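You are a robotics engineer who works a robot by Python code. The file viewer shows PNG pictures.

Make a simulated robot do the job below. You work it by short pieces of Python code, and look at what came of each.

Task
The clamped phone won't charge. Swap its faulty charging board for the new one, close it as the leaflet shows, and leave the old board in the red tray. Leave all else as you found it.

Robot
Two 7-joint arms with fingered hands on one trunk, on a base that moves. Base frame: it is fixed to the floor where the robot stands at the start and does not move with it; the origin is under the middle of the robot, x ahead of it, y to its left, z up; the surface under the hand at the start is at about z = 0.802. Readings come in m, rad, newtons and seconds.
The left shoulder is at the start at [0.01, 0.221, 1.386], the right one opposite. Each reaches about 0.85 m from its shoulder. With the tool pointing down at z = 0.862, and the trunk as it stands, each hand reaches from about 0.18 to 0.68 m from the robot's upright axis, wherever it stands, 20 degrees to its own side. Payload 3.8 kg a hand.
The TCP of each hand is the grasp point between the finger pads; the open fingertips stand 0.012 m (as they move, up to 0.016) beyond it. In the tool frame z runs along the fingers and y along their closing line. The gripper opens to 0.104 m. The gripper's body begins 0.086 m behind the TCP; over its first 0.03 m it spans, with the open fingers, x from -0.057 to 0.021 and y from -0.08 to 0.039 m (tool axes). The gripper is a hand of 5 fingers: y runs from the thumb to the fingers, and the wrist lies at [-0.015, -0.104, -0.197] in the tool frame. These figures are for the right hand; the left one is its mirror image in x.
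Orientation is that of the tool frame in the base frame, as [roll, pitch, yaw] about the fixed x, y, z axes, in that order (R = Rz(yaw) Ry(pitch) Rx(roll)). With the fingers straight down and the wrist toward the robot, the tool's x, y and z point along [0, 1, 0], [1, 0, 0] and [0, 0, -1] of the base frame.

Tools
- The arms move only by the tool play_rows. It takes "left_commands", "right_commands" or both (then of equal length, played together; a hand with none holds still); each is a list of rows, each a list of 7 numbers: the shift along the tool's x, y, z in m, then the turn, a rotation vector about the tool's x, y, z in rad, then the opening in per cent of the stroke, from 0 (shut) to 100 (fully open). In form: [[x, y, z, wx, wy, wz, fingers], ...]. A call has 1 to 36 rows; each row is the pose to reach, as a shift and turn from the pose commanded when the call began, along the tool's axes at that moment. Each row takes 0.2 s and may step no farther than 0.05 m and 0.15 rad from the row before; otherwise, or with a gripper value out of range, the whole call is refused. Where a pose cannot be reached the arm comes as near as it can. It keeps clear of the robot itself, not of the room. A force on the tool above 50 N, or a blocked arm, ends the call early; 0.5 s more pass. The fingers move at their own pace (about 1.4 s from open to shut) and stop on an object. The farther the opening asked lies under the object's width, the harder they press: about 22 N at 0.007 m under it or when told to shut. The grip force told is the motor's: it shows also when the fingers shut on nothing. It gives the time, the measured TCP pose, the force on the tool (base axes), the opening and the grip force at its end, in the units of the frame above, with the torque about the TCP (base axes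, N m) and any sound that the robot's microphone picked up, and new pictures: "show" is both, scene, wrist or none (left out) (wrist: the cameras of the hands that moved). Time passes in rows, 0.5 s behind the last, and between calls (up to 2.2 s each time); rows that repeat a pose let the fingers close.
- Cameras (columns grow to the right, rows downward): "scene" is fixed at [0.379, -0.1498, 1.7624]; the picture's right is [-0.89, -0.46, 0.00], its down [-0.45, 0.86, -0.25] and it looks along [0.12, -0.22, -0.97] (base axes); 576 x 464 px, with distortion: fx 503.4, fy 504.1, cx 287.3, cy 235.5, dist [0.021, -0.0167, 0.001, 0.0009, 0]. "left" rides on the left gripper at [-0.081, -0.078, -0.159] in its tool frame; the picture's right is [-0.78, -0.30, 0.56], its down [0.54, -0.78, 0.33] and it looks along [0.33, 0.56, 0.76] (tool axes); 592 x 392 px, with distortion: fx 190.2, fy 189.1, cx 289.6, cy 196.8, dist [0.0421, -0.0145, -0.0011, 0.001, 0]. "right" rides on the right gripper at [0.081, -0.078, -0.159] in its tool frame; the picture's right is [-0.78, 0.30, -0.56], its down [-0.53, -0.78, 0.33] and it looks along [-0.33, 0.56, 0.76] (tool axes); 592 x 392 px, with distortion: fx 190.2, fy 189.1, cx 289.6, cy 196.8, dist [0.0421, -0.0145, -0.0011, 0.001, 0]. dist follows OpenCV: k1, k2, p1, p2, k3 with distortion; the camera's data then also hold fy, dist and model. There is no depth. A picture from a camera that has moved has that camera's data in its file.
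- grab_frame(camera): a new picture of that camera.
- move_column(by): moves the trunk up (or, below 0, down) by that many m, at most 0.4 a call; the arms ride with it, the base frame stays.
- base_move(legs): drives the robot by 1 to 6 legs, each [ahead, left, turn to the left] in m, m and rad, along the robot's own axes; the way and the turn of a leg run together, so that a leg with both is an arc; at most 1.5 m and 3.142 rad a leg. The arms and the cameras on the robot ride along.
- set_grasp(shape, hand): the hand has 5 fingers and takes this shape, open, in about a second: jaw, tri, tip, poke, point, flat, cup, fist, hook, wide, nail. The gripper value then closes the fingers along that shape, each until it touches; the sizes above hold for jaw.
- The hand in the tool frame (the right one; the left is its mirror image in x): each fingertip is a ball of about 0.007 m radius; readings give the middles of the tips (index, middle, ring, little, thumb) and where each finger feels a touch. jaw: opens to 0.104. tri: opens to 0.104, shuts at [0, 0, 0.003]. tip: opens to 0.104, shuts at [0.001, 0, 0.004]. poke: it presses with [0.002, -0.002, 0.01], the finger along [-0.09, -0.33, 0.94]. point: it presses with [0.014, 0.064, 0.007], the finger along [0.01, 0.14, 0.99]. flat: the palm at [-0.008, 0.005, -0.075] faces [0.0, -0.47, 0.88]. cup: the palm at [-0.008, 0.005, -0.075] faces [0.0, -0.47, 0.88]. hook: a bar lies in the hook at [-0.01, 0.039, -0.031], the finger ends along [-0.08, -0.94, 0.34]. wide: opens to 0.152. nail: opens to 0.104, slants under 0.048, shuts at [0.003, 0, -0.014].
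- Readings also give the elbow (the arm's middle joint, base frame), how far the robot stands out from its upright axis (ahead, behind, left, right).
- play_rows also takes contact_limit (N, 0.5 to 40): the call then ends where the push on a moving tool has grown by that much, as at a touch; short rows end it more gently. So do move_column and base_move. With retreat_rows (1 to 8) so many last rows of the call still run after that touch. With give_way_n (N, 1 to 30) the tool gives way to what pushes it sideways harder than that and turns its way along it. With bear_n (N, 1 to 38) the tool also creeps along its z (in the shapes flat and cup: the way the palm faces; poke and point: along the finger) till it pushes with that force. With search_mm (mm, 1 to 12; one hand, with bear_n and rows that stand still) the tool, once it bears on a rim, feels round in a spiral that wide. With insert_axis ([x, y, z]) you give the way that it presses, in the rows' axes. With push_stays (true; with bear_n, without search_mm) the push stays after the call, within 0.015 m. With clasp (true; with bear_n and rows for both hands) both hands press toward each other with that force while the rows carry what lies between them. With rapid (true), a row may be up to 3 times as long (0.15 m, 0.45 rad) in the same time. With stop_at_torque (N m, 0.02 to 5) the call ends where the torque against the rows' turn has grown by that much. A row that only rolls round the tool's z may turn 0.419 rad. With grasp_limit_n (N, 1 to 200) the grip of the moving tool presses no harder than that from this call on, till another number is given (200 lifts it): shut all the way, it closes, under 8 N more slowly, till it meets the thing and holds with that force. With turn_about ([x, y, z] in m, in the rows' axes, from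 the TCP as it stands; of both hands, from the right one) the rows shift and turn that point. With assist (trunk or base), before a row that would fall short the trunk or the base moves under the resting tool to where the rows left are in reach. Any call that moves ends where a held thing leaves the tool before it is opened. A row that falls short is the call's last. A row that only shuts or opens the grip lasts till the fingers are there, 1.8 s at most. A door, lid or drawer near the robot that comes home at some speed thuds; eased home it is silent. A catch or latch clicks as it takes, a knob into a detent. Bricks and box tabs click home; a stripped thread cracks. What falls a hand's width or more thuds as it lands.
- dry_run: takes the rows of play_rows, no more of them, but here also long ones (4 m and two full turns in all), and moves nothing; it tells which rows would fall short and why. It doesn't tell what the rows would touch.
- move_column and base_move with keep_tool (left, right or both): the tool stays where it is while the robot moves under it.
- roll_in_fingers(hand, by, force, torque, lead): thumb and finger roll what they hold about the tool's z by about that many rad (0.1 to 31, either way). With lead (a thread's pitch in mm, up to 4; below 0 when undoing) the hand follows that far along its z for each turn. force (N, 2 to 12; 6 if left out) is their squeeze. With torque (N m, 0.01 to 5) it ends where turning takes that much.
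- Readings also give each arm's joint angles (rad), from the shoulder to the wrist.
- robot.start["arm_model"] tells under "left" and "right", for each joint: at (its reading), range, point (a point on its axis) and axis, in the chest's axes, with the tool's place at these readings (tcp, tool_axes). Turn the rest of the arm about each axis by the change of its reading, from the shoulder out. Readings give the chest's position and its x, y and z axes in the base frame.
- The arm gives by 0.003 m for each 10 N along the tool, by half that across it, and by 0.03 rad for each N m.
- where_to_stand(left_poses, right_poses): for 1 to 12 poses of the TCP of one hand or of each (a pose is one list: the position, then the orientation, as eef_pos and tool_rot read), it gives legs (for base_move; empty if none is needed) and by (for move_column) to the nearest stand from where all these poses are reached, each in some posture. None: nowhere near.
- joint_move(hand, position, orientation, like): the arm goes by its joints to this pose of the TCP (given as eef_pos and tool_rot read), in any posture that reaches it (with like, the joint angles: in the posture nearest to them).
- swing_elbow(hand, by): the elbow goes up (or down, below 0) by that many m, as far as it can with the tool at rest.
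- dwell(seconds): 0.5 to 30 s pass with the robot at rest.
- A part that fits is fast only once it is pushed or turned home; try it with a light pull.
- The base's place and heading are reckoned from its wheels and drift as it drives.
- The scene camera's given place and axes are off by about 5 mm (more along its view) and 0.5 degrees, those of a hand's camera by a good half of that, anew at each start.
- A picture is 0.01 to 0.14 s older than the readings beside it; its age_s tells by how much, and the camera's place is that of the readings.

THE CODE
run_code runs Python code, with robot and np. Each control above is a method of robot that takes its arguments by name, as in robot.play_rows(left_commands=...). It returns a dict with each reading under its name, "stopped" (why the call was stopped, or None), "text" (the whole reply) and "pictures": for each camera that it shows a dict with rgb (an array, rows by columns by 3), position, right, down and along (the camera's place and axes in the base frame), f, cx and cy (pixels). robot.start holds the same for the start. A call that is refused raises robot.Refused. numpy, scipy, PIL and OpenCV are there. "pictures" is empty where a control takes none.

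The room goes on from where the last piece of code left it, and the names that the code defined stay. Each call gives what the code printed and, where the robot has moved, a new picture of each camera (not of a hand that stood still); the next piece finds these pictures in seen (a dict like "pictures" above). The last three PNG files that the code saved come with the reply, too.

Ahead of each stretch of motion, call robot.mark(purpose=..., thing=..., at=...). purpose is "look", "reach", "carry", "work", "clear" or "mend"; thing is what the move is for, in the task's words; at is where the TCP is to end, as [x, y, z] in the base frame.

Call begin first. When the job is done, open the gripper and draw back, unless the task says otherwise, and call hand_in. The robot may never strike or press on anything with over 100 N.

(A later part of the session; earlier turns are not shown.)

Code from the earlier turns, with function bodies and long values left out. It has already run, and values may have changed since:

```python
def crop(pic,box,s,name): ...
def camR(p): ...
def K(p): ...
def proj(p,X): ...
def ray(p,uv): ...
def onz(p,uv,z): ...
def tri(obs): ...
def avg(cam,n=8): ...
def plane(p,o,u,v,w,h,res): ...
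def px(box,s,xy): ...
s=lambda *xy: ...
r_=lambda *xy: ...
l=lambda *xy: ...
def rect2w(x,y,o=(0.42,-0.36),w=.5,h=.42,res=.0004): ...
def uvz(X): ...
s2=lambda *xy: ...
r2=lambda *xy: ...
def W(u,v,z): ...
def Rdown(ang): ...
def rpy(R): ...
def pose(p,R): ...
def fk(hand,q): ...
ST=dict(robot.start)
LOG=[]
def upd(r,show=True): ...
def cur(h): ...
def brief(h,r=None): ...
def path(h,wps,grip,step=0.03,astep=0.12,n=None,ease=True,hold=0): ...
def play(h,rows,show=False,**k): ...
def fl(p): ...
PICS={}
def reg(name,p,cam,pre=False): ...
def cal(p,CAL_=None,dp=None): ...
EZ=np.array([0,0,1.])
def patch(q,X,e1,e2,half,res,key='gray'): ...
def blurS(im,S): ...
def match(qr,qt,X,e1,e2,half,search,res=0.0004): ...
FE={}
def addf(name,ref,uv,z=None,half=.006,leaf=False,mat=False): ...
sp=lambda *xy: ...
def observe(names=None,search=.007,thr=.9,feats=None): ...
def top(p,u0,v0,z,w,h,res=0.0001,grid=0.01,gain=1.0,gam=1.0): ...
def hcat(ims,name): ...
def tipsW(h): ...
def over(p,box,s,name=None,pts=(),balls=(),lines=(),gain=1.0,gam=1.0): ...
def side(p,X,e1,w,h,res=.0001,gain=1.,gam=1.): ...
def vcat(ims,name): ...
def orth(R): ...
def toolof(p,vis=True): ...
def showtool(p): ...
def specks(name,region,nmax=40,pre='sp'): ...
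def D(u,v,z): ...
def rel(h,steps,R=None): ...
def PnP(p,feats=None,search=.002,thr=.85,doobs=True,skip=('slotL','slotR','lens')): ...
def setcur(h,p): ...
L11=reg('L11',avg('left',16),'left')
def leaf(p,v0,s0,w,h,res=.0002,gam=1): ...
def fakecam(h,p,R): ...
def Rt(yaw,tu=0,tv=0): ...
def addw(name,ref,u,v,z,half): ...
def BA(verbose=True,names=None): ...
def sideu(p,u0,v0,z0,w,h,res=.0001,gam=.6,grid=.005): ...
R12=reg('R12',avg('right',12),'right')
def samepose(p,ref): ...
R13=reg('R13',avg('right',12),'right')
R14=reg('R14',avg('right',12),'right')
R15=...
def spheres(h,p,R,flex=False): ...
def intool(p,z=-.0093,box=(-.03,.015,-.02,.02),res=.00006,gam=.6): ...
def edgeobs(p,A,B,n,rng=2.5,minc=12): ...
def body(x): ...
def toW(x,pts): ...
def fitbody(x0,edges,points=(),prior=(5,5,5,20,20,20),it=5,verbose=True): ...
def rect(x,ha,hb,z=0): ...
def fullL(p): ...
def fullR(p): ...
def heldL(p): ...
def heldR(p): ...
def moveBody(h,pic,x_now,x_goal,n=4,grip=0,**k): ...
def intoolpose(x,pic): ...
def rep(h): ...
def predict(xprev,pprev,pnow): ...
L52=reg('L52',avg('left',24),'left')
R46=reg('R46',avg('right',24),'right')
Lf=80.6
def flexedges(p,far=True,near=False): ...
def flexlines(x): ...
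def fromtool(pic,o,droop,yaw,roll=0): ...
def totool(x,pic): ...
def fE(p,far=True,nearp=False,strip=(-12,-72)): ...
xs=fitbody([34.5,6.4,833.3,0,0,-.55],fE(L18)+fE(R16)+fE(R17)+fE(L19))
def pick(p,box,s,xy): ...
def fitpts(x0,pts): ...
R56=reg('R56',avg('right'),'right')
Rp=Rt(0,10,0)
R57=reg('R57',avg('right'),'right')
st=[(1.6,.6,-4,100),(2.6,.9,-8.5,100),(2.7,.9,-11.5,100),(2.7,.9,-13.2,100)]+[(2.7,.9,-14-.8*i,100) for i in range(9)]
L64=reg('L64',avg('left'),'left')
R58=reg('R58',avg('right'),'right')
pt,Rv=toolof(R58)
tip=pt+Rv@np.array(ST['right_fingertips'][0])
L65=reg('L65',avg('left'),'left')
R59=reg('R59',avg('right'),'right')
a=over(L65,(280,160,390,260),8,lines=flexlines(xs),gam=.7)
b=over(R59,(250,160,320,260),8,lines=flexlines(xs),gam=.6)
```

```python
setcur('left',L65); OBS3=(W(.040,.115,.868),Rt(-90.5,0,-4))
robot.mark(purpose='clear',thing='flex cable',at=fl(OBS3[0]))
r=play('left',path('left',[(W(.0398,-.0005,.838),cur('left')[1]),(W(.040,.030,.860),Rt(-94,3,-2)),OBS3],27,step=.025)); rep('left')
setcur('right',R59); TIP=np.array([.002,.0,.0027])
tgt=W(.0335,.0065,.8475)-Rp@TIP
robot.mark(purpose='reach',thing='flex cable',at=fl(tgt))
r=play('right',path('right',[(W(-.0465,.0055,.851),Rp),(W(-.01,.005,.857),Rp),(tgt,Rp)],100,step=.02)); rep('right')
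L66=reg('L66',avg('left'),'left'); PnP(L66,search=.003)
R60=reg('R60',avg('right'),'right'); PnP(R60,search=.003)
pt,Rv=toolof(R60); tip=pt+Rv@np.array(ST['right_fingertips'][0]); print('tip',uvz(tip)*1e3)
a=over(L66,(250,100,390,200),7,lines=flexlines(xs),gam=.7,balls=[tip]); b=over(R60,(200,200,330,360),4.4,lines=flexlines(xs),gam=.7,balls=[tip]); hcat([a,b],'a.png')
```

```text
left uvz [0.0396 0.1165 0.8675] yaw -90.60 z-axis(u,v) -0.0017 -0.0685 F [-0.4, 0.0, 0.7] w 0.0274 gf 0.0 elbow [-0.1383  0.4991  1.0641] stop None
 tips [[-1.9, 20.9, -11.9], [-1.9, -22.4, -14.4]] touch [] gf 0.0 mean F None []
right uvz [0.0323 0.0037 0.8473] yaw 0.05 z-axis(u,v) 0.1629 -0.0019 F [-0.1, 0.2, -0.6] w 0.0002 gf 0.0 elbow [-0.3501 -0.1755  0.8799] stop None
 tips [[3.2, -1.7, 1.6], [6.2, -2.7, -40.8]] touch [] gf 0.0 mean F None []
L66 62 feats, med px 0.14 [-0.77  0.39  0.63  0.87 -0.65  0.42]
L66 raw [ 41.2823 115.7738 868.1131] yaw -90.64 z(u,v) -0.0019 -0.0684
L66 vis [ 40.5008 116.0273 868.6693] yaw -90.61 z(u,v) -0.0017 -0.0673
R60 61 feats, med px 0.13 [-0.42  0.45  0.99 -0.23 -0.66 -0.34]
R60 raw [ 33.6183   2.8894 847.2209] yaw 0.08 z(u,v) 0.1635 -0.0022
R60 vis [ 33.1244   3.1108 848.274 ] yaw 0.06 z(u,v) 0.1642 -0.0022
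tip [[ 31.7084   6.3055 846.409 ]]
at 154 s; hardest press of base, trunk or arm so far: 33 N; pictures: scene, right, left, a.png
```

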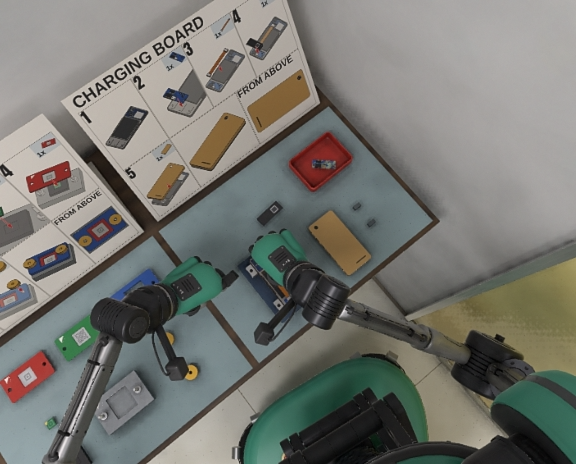

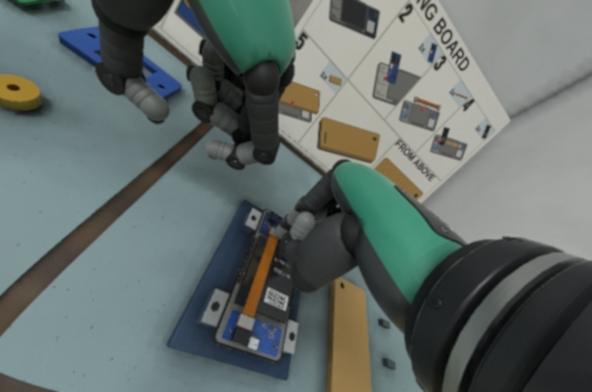

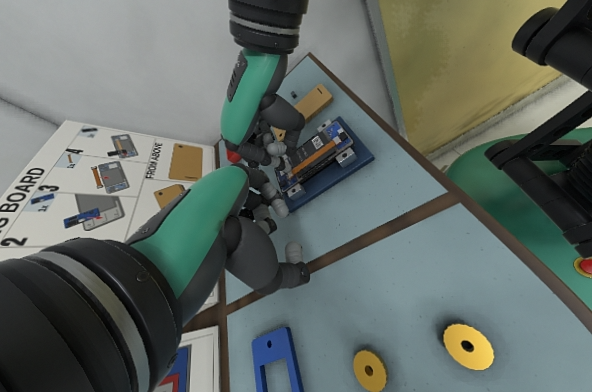

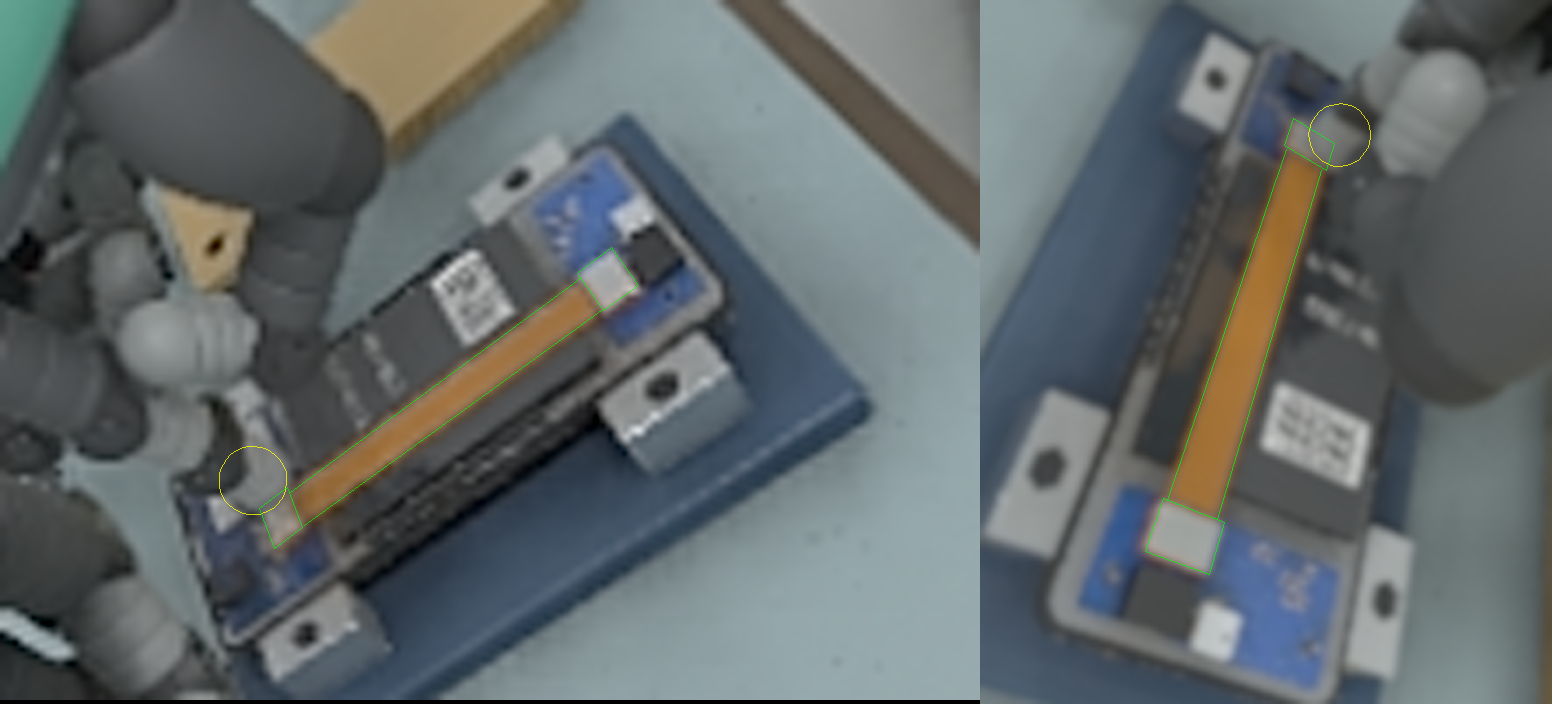

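```python
setcur('right',R60)
robot.mark(purpose='work',thing='flex cable',at=fl(W(.0348,.0036,.842)))
st=[(1.2,.3,-2.5,100),(1.6,.4,-4.6,100)]+[(1.6,.4,-5.6-.8*i,100) for i in range(9)]
r=play('right',rel('right',st),contact_limit=7); rep('right')
L67=reg('L67',avg('left'),'left'); PnP(L67,search=.003)
R61=reg('R61',avg('right'),'right'); PnP(R61,search=.003)
E=[e for i,e in enumerate(fE(L67,strip=(-16,-72))) if i!=2]+[e for i,e in enumerate(fE(R61,strip=(-16,-72))) if i!=2]
xm=fitbody(xs,E); print(uvz(toW(xm,[[0,0,0],[-Lf,0,0]]))*1e3)
a=over(L67,(250,100,390,200),7,lines=flexlines(xs),gam=.7); b=over(R61,(200,200,330,370),4.1,lines=flexlines(xs),gam=.7); hcat([a,b],'a.png')
# the speaker as it was gripped and as it was put down
hcat([over(p,(220,170,360,290),4.5,gam=.7) for p in (R13,R14,R15)],'b.png')
for p in (R12,R13,R14,R15): showtool(p)
```

```text
right uvz [0.0353 0.0057 0.8415] yaw 0.05 z-axis(u,v) 0.1629 -0.0019 F [-0.1, -0.5, 1.0] w 0.0002 gf 0.1 elbow [-0.3498 -0.1745  0.8829] stop stopped in row 10 (right hand): the force on the tool changed by as much as was asked; the commanded pose now lies on the row's line, as far along as the tool got
 tips [[2.3, -0.9, 3.6], [6.2, -2.7, -40.8]] touch [[0.0011, -0.0014, 0.0091]] gf 0.1 mean F None []
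L67 63 feats, med px 0.15 [-0.72  0.25  0.45  1.09 -0.65  0.56]
L67 raw [ 41.2539 115.6513 868.0956] yaw -90.65 z(u,v) -0.0023 -0.0685
L67 vis [ 40.5654 115.8391 868.4401] yaw -90.61 z(u,v) -0.0021 -0.0672
R61 56 feats, med px 0.11 [ 0.24 -0.24  0.67  1.08  0.56 -0.13]
R61 raw [ 35.6438   3.8853 841.1375] yaw 0.05 z(u,v) 0.1652 -0.0028
R61 vis [ 35.8168   3.8622 841.6541] yaw 0.04 z(u,v) 0.1643 -0.0020
pose [ 33.81   6.15 833.57  -1.55  -0.01  -1.26] +- [0.06 0.26 0.42 0.64 0.44 0.27]
  res [0.05, 0.11, 0.01, -0.27, 0.01, 0.19, 0.05, -0.06, 0.16, -0.06, -0.15, 0.26]
[[ 33.8059   6.1544 833.572 ]
 [-46.7746   7.9271 833.5601]]
R12 raw [-49.9864  -8.0058 824.8443] yaw -0.39 z(u,v) 0.0035 -0.0009
R12 vis [-49.4355  -8.2377 824.9132] yaw -0.39 z(u,v) 0.0037 -0.0015
R13 raw [-49.7185  -8.7661 823.7325] yaw -0.39 z(u,v) 0.0017 -0.0037
R13 vis [-50.1498  -8.6183 824.6578] yaw -0.44 z(u,v) 0.0023 -0.0030
R14 raw [-51.3026  -8.7526 831.4664] yaw -0.40 z(u,v) 0.0031 -0.0028
R14 vis [-50.384   -8.4628 831.9301] yaw -0.39 z(u,v) 0.0029 -0.0019
R15 raw [116.7045 -75.1197 800.4046] yaw -0.32 z(u,v) -0.0039 0.0024
R15 vis [115.9299 -75.0518 799.9051] yaw -0.41 z(u,v) -0.0040 0.0028
at 157 s; hardest press of base, trunk or arm so far: 33 N; pictures: scene, right, a.png, b.png
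```

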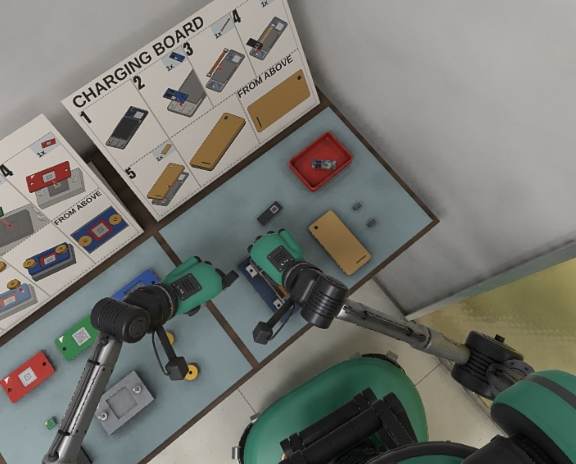

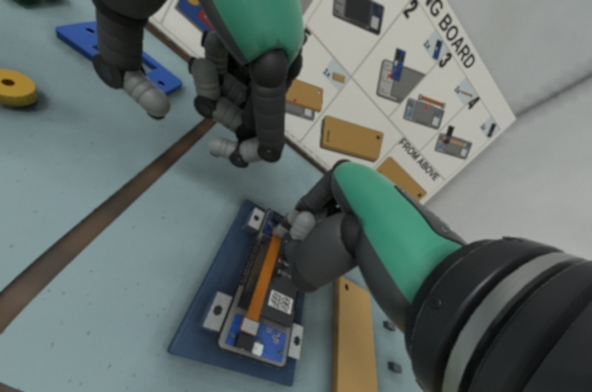

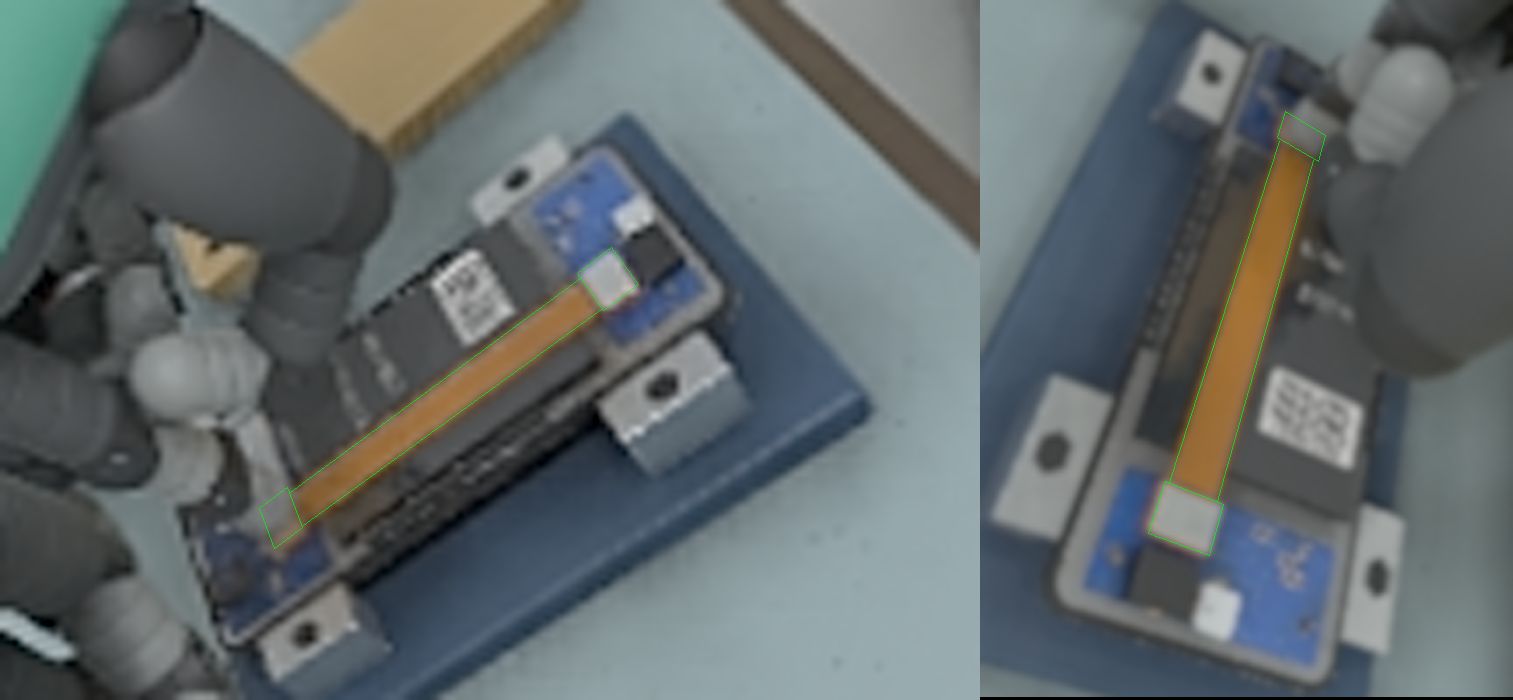

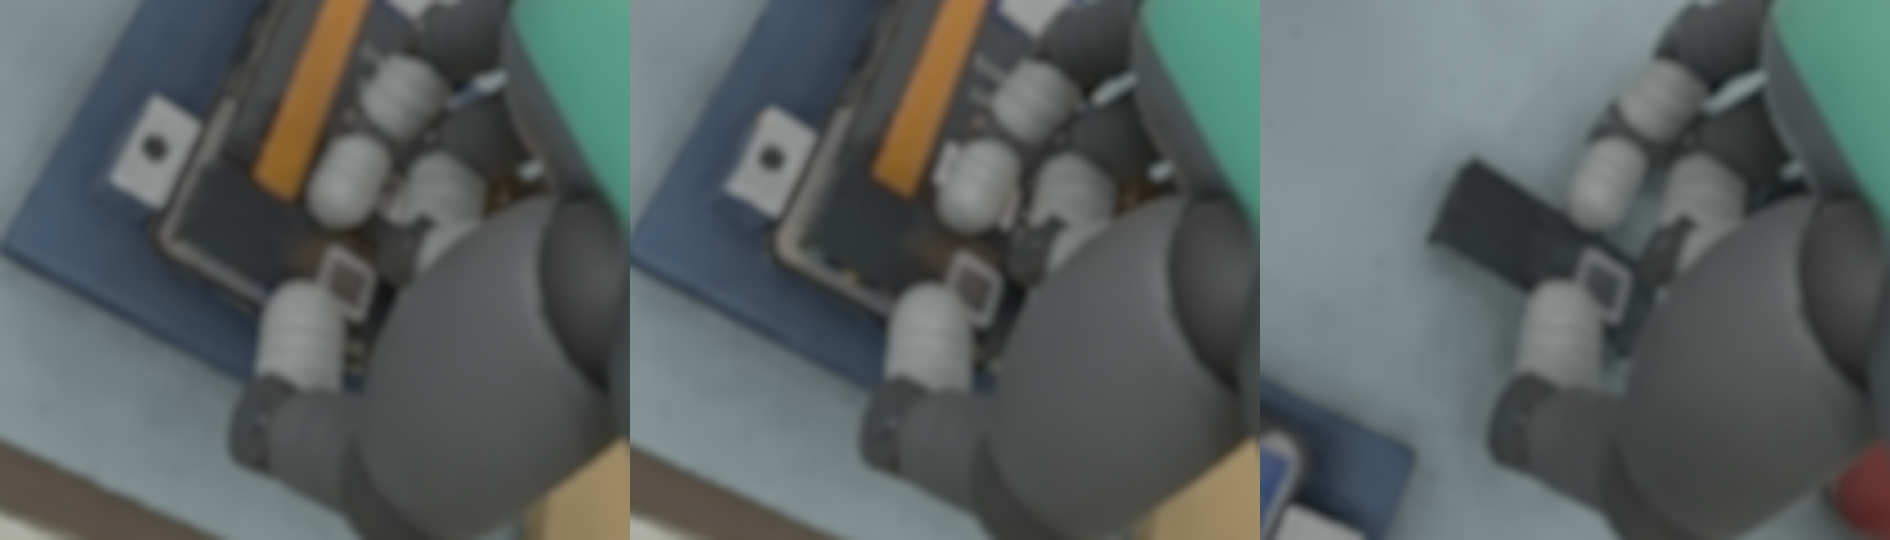

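```python
robot.mark(purpose='work',thing='flex cable',at=fl(W(.038,.0039,.841)))
r=play('right',rel('right',[(.3,0,-.9,100),(1.4,0,-1.0,100),(2.5,0,-1.0,100)])); rep('right')
L68=reg('L68',avg('left'),'left'); PnP(L68,search=.003)
R62=reg('R62',avg('right'),'right'); PnP(R62,search=.003)
E=[e for i,e in enumerate(fE(L68,strip=(-16,-72))) if i!=2]+[e for i,e in enumerate(fE(R62,strip=(-16,-72))) if i!=2]
xn=fitbody(xs,E); print(uvz(toW(xn,[[0,0,0],[-Lf,0,0]]))*1e3)
a=over(L68,(250,100,390,200),7,lines=flexlines(xm),gam=.7); b=over(R62,(200,200,330,370),4.1,lines=flexlines(xm),gam=.7); hcat([a,b],'a.png')
```

```text
right uvz [0.0374 0.0053 0.8407] yaw 0.05 z-axis(u,v) 0.1648 -0.0019 F [-0.4, -0.6, 2.1] w 0.0002 gf 0.0 elbow [-0.3487 -0.1747  0.8806] stop None
 tips [[2.7, 3.0, 3.4], [6.7, -2.5, -40.8]] touch [[0.0017, 0.0002, 0.0078]] gf 0.0 mean F None []
L68 63 feats, med px 0.15 [-0.79  0.26  0.46  0.94 -0.82  0.44]
L68 raw [ 41.0524 115.7807 868.2128] yaw -90.64 z(u,v) -0.0019 -0.0684
L68 vis [ 40.3212 115.9308 868.5992] yaw -90.62 z(u,v) -0.0015 -0.0672
R62 55 feats, med px 0.11 [ 0.07  0.41  1.05 -1.41 -0.47  1.12]
R62 raw [ 37.1005   4.2971 839.5944] yaw -0.05 z(u,v) 0.1643 -0.0013
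R62 vis [ 37.2347   4.654  840.8347] yaw 0.03 z(u,v) 0.1652 -0.0022
pose [ 33.78   6.34 833.25  -2.18   0.36  -1.07] +- [0.07 0.27 0.42 0.65 0.43 0.28]
  res [0.06, 0.17, 0.02, -0.38, 0.01, 0.15, 0.05, -0.05, 0.18, -0.07, -0.11, 0.28]
[[ 33.7802   6.3398 833.2486]
 [-46.8041   7.8428 833.7565]]
at 158 s; hardest press of base, trunk or arm so far: 33 N; pictures: scene, a.png
```

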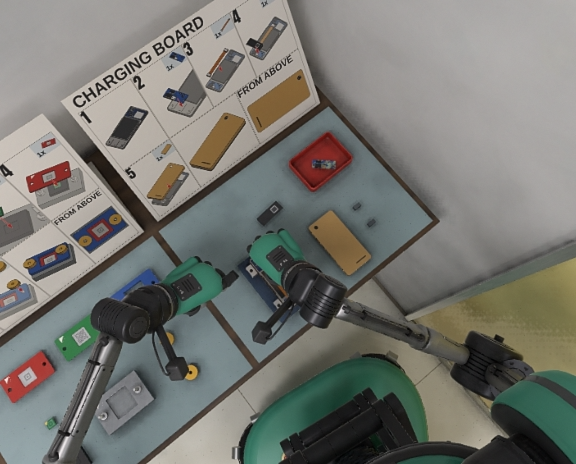

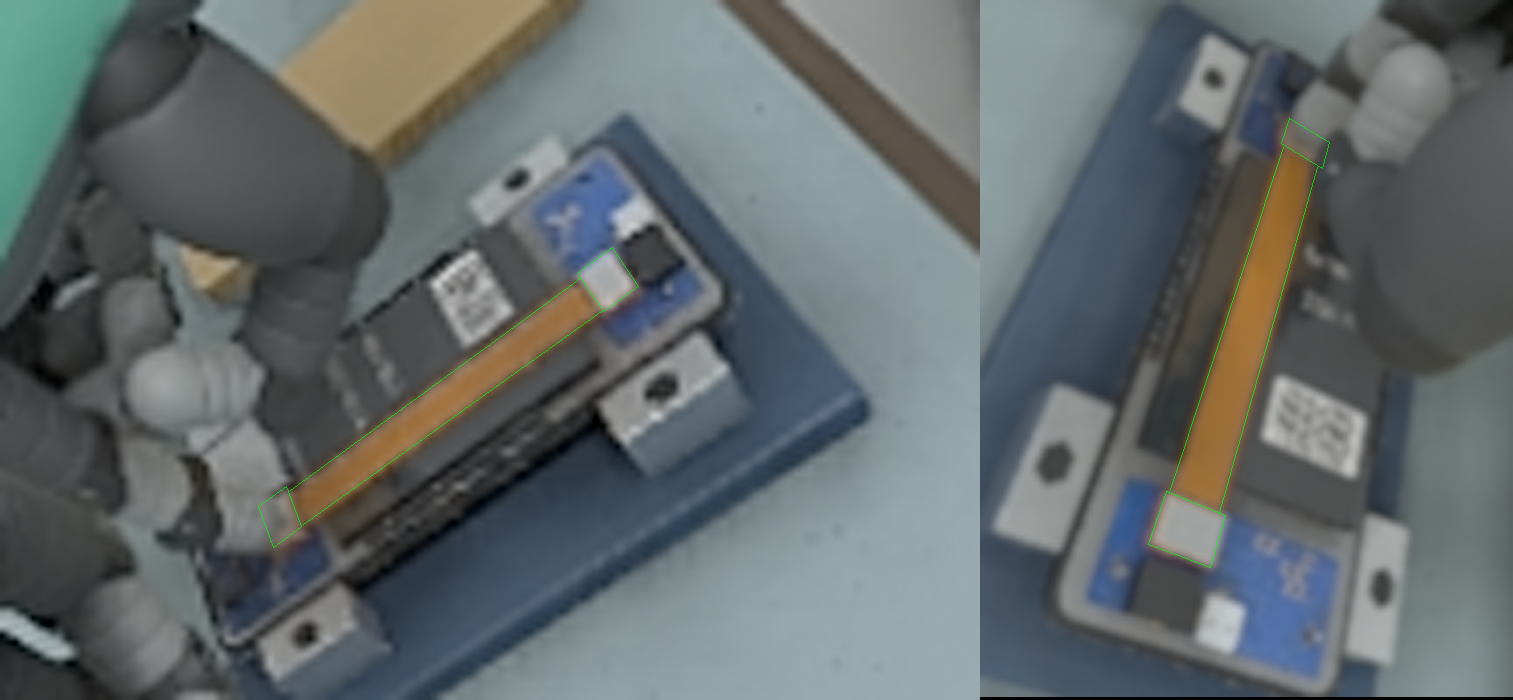

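```python
ims=[top(p,.115,-.071,.8088,.07,.036,res=.00012,grid=.005,gam=.7) for p in (R46,R56,R15)]; hcat(ims,'a.png')
ims=[top(p,-.051,-.004,.8343,.07,.036,res=.00012,grid=.005,gam=.6) for p in (L11,R12,R13)]; hcat(ims,'b.png')
print([k for k in PICS if k.startswith('R')][:20]); print([(k,np.round(uvz(f['X'])[0]*1e3,2),list(f['obs'])) for k,f in FE.items() if 'ring' in k])
for i in range(12,24):
    r=LOG[i]; print(i,r.get('clock'),'R',np.round(uvz(r['right_eef_pos'])[0]*1e3,1),r['right_wrist_force'],r['right_grip_width'],r['right_gripper_force'],r.get('right_touch'),(r.get('stopped') or '')[:60])
```

```text
['R0', 'R1', 'R2', 'R3', 'R4', 'R5', 'R6', 'R7', 'R8', 'R9', 'R10', 'R11', 'R12', 'R13', 'R14', 'R15', 'R16', 'R17', 'R18', 'R19']
[('ring', array([-51.03, -15.9 , 834.34]), ['L11', 'L12', 'R9', 'R10', 'S2', 'L13', 'R12'])]
12 31.5 R [ -16.4 -203.   998.5] [0.0, -0.8, -0.2] 0.1038 0.1 None 
13 32.4 R [ -16.5 -203.2  998.4] [0.7, 0.3, -0.6] 0.1038 0.1 None 
14 35.0 R [ -16.5 -203.1  998.4] [-0.3, -0.2, 0.4] 0.1038 0.1 None 
15 35.9 R [ -16.6 -203.1  998.5] [-0.5, 0.7, 0.4] 0.1033 0.0 None 
16 39.1 R [-50.8  -9.2 840.1] [-0.6, -0.5, 0.6] 0.0308 0.2 None 
17 41.6 R [-50.   -8.4 824.4] [0.2, 0.2, 2.6] 0.0303 0.1 [[0.0061, 0.018, -0.0068], None, None, None, None] stopped in row 10 (right hand): the force on the tool change
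18 43.4 R [-50.7  -8.  824.5] [1.5, -0.1, -0.2] 0.0163 4.5 [[0.0026, 0.011, -0.0095], None, None, None, [0.0054, -0.01, -0.009]] 
19 45.9 R [-51.4  -7.8 832. ] [-0.4, 0.0, -0.3] 0.0149 5.0 [[0.0013, 0.009, -0.0092], None, None, None, [0.0051, -0.0107, -0.008]] 
20 49.2 R [115.5 -72.3 804.6] [-0.2, 0.2, -1.0] 0.0148 4.8 [[0.002, 0.0101, -0.0089], None, None, None, [0.0055, -0.0118, -0.0078]] 
21 50.9 R [115.5 -73.9 800.3] [0.2, 0.6, -0.2] 0.0149 5.3 [[0.0012, 0.0108, -0.0096], None, None, None, [0.0047, -0.011, -0.008]] stopped in row 6 (right hand): the force on the tool changed
22 52.4 R [115.6 -74.  799.9] [0.1, -0.1, -0.8] 0.0328 0.1 None 
23 54.7 R [  28.5 -145.5  858.4] [-0.3, -0.5, -0.7] 0.0326 0.1 None
at 158 s; hardest press of base, trunk or arm so far: 33 N; pictures: a.png, b.png
```

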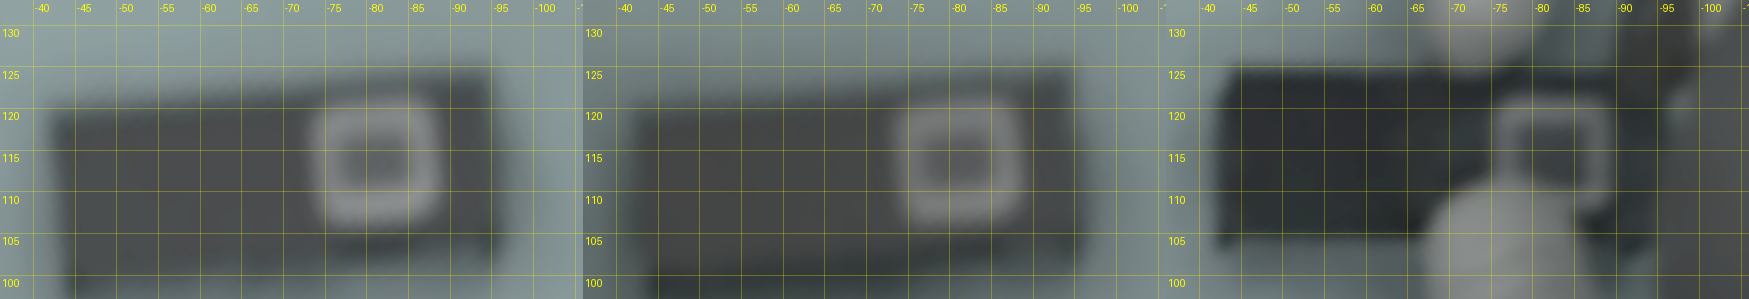

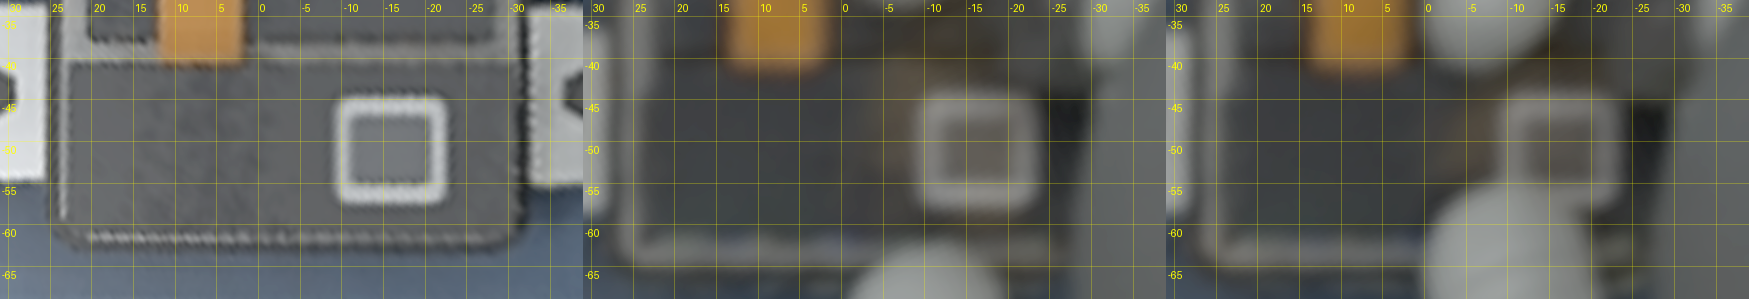

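```python
HA,HB=10.2,26.5
def spklines(x): return [rect(x,HA,HB),toW(x,[[5.4,-12.2+5.4,0],[5.4,-12.2-5.4,0],[-5.4,-12.2-5.4,0],[-5.4,-12.2+5.4,0],[5.4,-12.2+5.4,0]]),rect(x,HA,HB,-6.7)]
E=[(R46,(HA,-22,0),(HA,22,0),12),(R46,(-7,HB,0),(7,HB,0),5),(R56,(HA,-22,0),(HA,22,0),12),(L52,(HA,-22,0),(HA,22,0),12),(L52,(-7,-HB,0),(7,-HB,0),5),(L52,(-HA,-22,-6.7),(-HA,22,-6.7),12)]
y0=fitbody([112.7,-69,808.8,0,0,5],E,prior=(3,3,.05,.05,.05,10))
from PIL import Image
ims=[]
for p in (R46,R56,L52,R59,R62):
    c=proj(cal(p),toW(y0,[[0,0,0]]))[0].round().astype(int); print(p['name'],c)
    if 30<c[0]<560 and 25<c[1]<365: ims.append(over(p,(c[0]-30,c[1]-25,c[0]+30,c[1]+25),7,lines=spklines(y0),gam=.7))
hcat(ims,'a.png')
```

```text
pose [113.1  -68.84 808.82  -0.01   0.     7.08] +- [0.12 0.15 0.06 0.05 0.05 0.44]
  res [0.06, 0.11, -0.09, 0.13, -0.52, -0.24]
R46 [244 159]
R56 [244 159]
L52 [369  91]
R59 [325 184]
R62 [322 219]
at 158 s; hardest press of base, trunk or arm so far: 33 N; pictures: none, as the robot has not moved
```

```python
hcat(ims[:3],'d.png')
```

```text
at 158 s; hardest press of base, trunk or arm so far: 33 N; pictures: d.png
```

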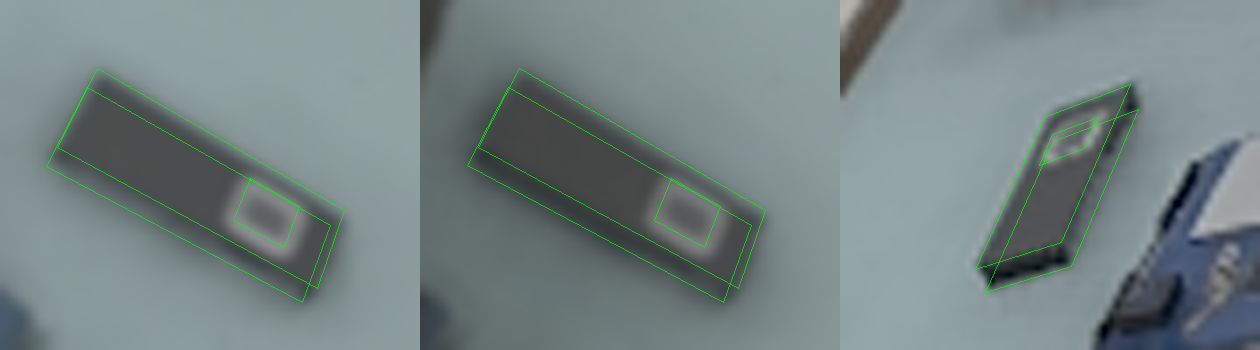

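```python
setcur('right',R62)
ysp=np.array([112.7,-68.8,808.8,0,0,6.]); Rs=Rt(6,6,0)
gp=toW(ysp,[[1.8,-4.6,-9.4]])[0]; print(uvz(gp))
robot.mark(purpose='reach',thing='speaker',at=fl(gp))
r=play('right',path('right',[(W(.038,.003,.852),cur('right')[1]),(W(.068,-.035,.868),Rt(3,7,0))],100,step=.02))
r=upd(robot.set_grasp(shape='nail',hand='right')); brief('right')
rows=path('right',[(W(.092,-.058,.860),Rt(5,6,0)),(gp+EZ*.034,Rs),(gp+EZ*.014,Rs)],(100,29,0,.55),step=.014)
print(len(rows)); r=play('right',rows); rep('right')
R63=reg('R63',avg('right'),'right'); PnP(R63,search=.003)
L69=reg('L69',avg('left'),'left'); PnP(L69,search=.003)
over(R63,(200,150,400,330),5,'a.png',lines=spklines(ysp),gam=.7)
```

```text
[[ 0.115  -0.0732  0.7994]]
right uvz [ 0.0672 -0.0344  0.8677] yaw 2.63 z-axis(u,v) 0.1246 -0.0044 F [-1.0, -0.4, -0.4] w 0.0002 gf 0.0 elbow [-0.3167 -0.1895  0.8942] stop None
clock: 160.2
left_eef_pos: [0.5511, -0.1982, 0.8676]
left_tool_rot: [3.075, 0.0, -0.417]
left_wrist_force: [-0.4, 0.2, 0.4]
left_moment: [0.02, 0.02, 0.0]
left_grip_width: 0.0274
left_gripper_force: 0.0
left_shape: nail
left_fingertips: [[-0.0019, 0.0209, -0.0119], [0.0089, -0.0041, -0.0467], [0.025, -0.0069, -0.056], [0.0375, -0.0076, -0.0604], [-0.0019, -0.0224, -0.0144]]
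left_joint angles: [1.168, 0.878, -1.213, 1.805, 1.665, -0.998, -0.689]
left_elbow: [0.539, 0.2231, 1.0659]
right_eef_pos: [0.5163, -0.3476, 0.8672]
right_tool_rot: [3.017, 0.01, 1.207]
right_wrist_force: [-0.2, 0.3, 0.1]
right_moment: [-0.02, -0.02, 0.01]
right_grip_width: 0.0957
right_gripper_force: 0.0
right_shape: nail
right_fingertips: [[-0.0001, 0.0558, 0.0035], [-0.0098, -0.0033, -0.0469], [-0.0248, -0.0072, -0.0557], [-0.0369, -0.0092, -0.0622], [-0.0005, -0.055, 0.0035]]
right_joint angles: [0.445, 0.241, -0.504, 2.014, 0.094, -1.442, 0.394]
right_elbow: [0.1021, -0.3371, 0.8942]
trunk travel left (down, up): [-0.237, 0.22]
robot x, y, heading: [0.1138, -0.0153, -0.559]
stands out: [0.583, 0.377, 0.503, 0.356]
chest position: [0.1203, -0.0195, 1.1645]
chest axes: [[0.8388, -0.5292, -0.1276], [0.5336, 0.8458, 0.0], [0.108, -0.0681, 0.9918]]
hardest press of base, trunk or arm so far: 33 N
right uvz [ 0.0676 -0.0346  0.8672] yaw 2.63 z-axis(u,v) 0.1246 -0.0044 F [-0.2, 0.3, 0.1] w 0.0957 gf 0.0 elbow [-0.3167 -0.1895  0.8942] stop None
9
right uvz [ 0.1155 -0.0725  0.8135] yaw 6.29 z-axis(u,v) 0.1030 0.0002 F [-0.7, 0.6, 0.1] w 0.0276 gf 0.0 elbow [-0.3061 -0.1961  0.902 ] stop None
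 tips [[3.1, 17.4, -15.6], [1.9, -20.7, -15.9]] touch [] gf 0.0 mean F None []
R63 22 feats, med px 0.14 [-1.5  -0.6   0.72  0.41 -0.02 -1.91]
R63 raw [117.2299 -71.9348 812.0029] yaw 6.42 z(u,v) 0.1073 0.0001
R63 vis [115.9329 -73.2169 812.6788] yaw 6.31 z(u,v) 0.1072 0.0002
L69 62 feats, med px 0.16 [-0.85  0.31  0.63  0.96 -0.66  0.47]
L69 raw [ 41.3579 115.7123 867.9896] yaw -90.64 z(u,v) -0.0023 -0.0684
L69 vis [ 40.5288 115.8722 868.5337] yaw -90.62 z(u,v) -0.0020 -0.0673
at 163 s; hardest press of base, trunk or arm so far: 33 N; pictures: scene, right, a.png
```

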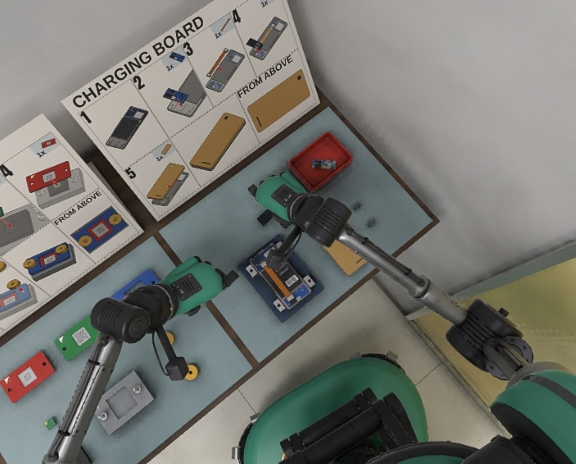

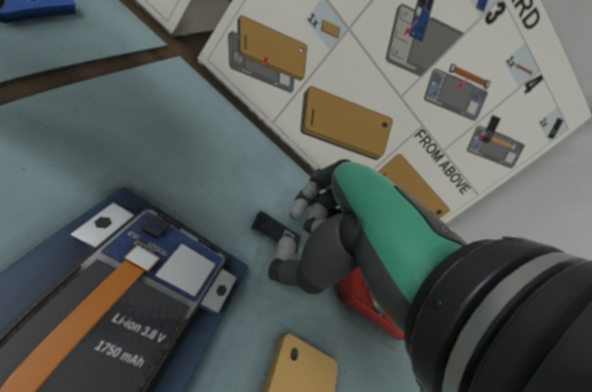

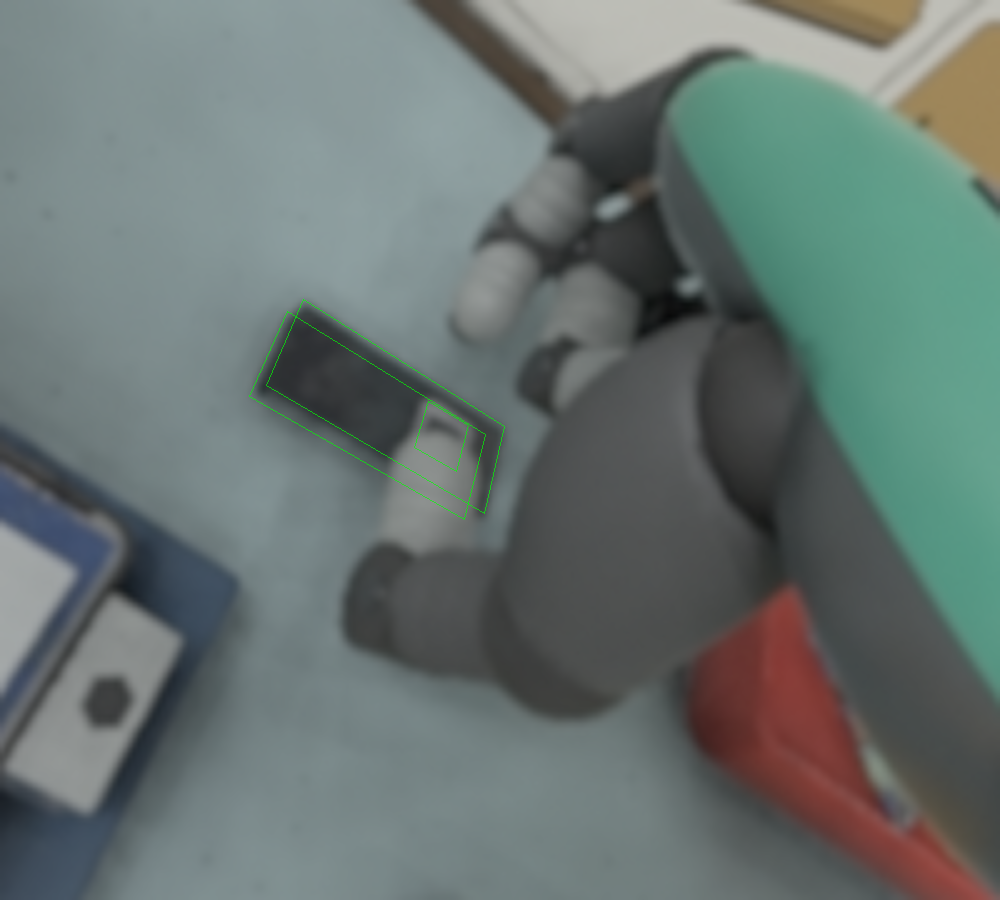

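```python
setcur('right',R63)
rows=path('right',[(gp+D(.3,0,0),Rs)],29,n=4,ease=False)
r=play('right',rows,contact_limit=3); rep('right')
r=play('right',rel('right',[(0,0,0,0)]),grasp_limit_n=6); rep('right')
R64=reg('R64',avg('right'),'right'); PnP(R64,search=.003)
hcat([over(R64,(230,180,350,290),7,lines=spklines(ysp),gam=.7),over(R15,(230,180,350,290),7,gam=.7)],'a.png')
```

```text
right uvz [ 0.115  -0.0722  0.8   ] yaw 6.03 z-axis(u,v) 0.1016 0.0037 F [-0.8, 0.4, 0.1] w 0.031 gf 0.2 elbow [-0.3089 -0.1986  0.902 ] stop None
 tips [[2.3, 21.9, -13.6], [1.4, -23.2, -15.2]] touch [] gf 0.2 mean F None []
right uvz [ 0.1152 -0.0723  0.7998] yaw 6.03 z-axis(u,v) 0.0996 0.0035 F [0.0, 0.1, 1.0] w 0.0129 gf 6.5 elbow [-0.3089 -0.1986  0.902 ] stop None
 tips [[4.7, 9.3, -14.9], [3.5, -13.6, -15.8]] touch [] gf 6.5 mean F [0.15, -0.25, 0.54] []
R64 26 feats, med px 0.10 [-0.18  0.25 -0.02  0.11 -0.51  0.29]
R64 raw [115.5184 -73.637  799.5952] yaw 6.01 z(u,v) 0.1016 0.0024
R64 vis [115.3355 -73.4035 799.594 ] yaw 6.02 z(u,v) 0.1020 0.0027
at 166 s; hardest press of base, trunk or arm so far: 33 N; pictures: scene, right, a.png
```

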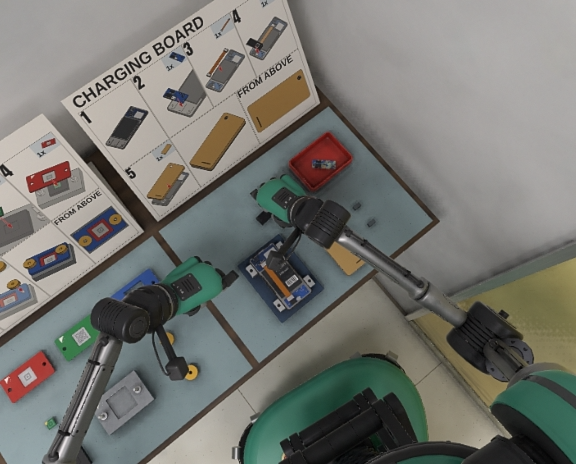

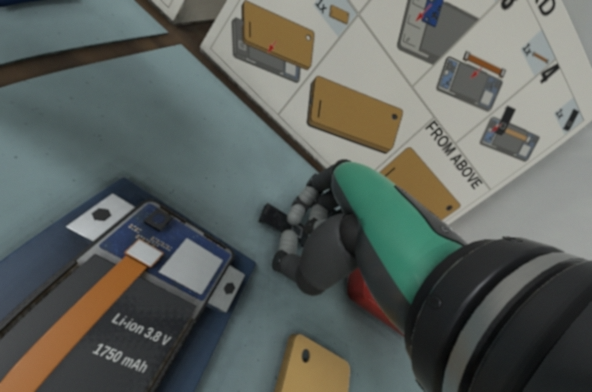

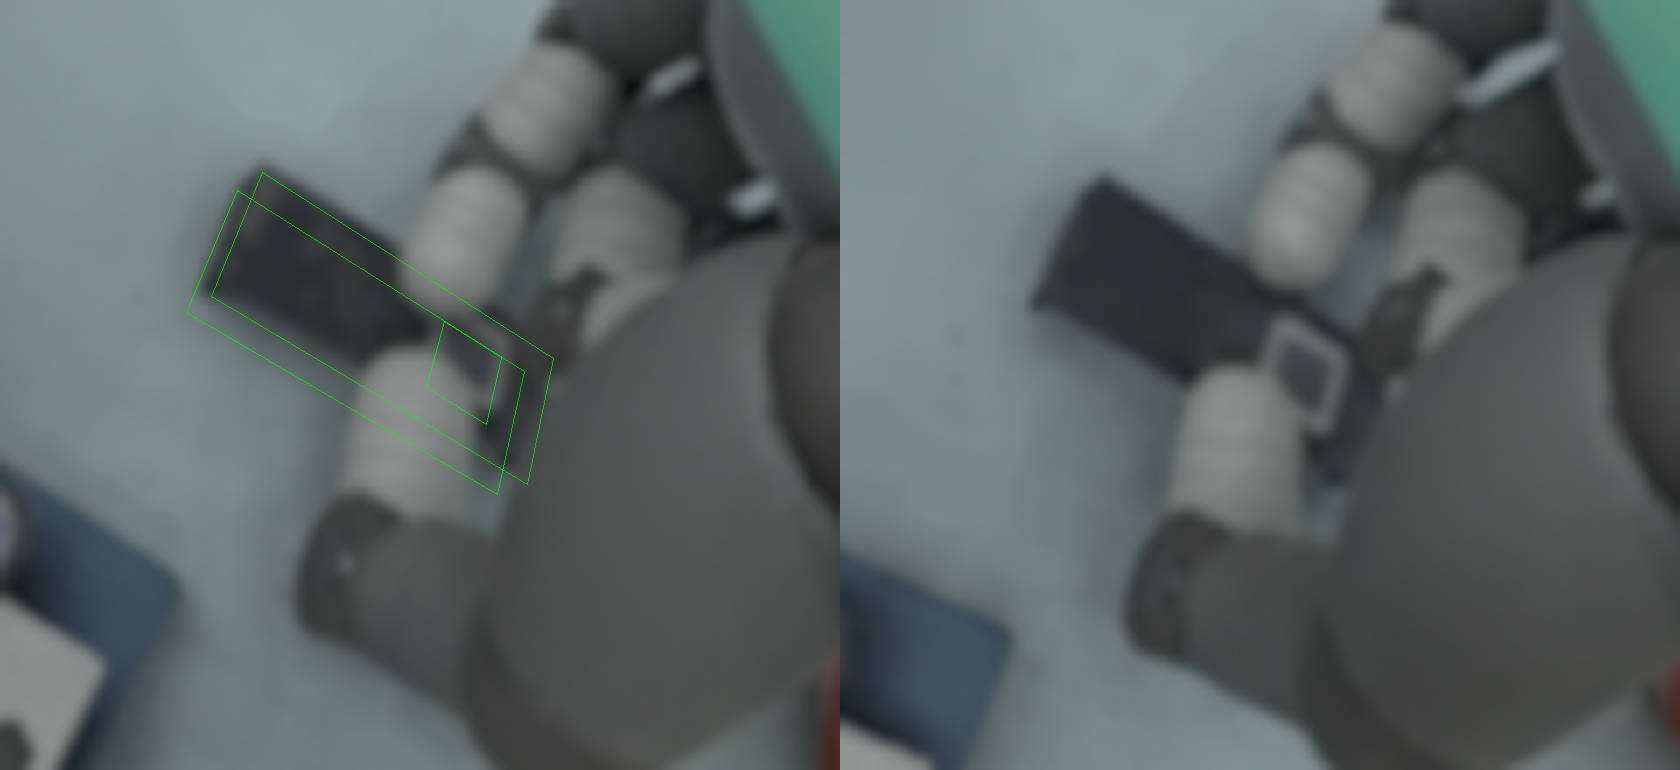

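```python
print('\n'.join(x for x in LOG[-1]['text'].split('\n') if x.startswith('right')))
for i in (18,19,20,21): print(np.round(np.array(LOG[i]['right_fingertips'])[[0,4]]*1e3,1).tolist(),LOG[i]['right_grip_width'])
L70=reg('L70',avg('left',12),'left'); PnP(L70,search=.003)
c=proj(cal(L70),toW(ysp,[[0,0,0]]))[0]; print(c)
ims=[top(p,.114,-.071,.8088,.07,.04,res=.0001,grid=.005,gam=.6) for p in (R63,R64)]; hcat(ims,'a.png')
over(L70,(180,100,300,200),8,'b.png',lines=spklines(ysp),gam=.7)
```

```text
right_eef_pos: [0.545, -0.4011, 0.7998]
right_tool_rot: [3.042, 0.007, 1.267]
right_wrist_force: [0.0, 0.1, 1.0]
right_mean force: [0.15, -0.25, 0.54]
right_moment: [-0.02, 0.01, 0.01]
right_grip_width: 0.0129
right_gripper_force: 6.5
right_shape: nail
right_fingertips: [[0.0047, 0.0093, -0.0149], [-0.0091, -0.0036, -0.0508], [-0.025, -0.007, -0.0587], [-0.0362, -0.008, -0.0647], [0.0035, -0.0136, -0.0158]]
right_joint angles: [0.48, 0.265, -0.452, 1.723, 0.222, -1.192, 0.248]
right_elbow: [0.1056, -0.3486, 0.902]
right joints allow a turn about the tool's z of: [2.618, -2.269]
[[3.8, 15.1, -13.8], [3.3, -14.8, -14.9]] 0.0163
[[2.7, 13.4, -14.6], [1.3, -15.0, -15.0]] 0.0149
[[2.7, 13.4, -14.6], [2.9, -15.1, -15.0]] 0.0148
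[[3.2, 14.4, -13.8], [2.9, -15.1, -15.0]] 0.0149
L70 64 feats, med px 0.17 [-0.74  0.34  0.55  0.94 -0.48  0.32]
L70 raw [ 41.2661 115.6725 868.0896] yaw -90.64 z(u,v) -0.0023 -0.0684
L70 vis [ 40.4917 115.8809 868.5509] yaw -90.62 z(u,v) -0.0022 -0.0673
[255.8734 176.9399]
at 166 s; hardest press of base, trunk or arm so far: 33 N; pictures: a.png, b.png
```

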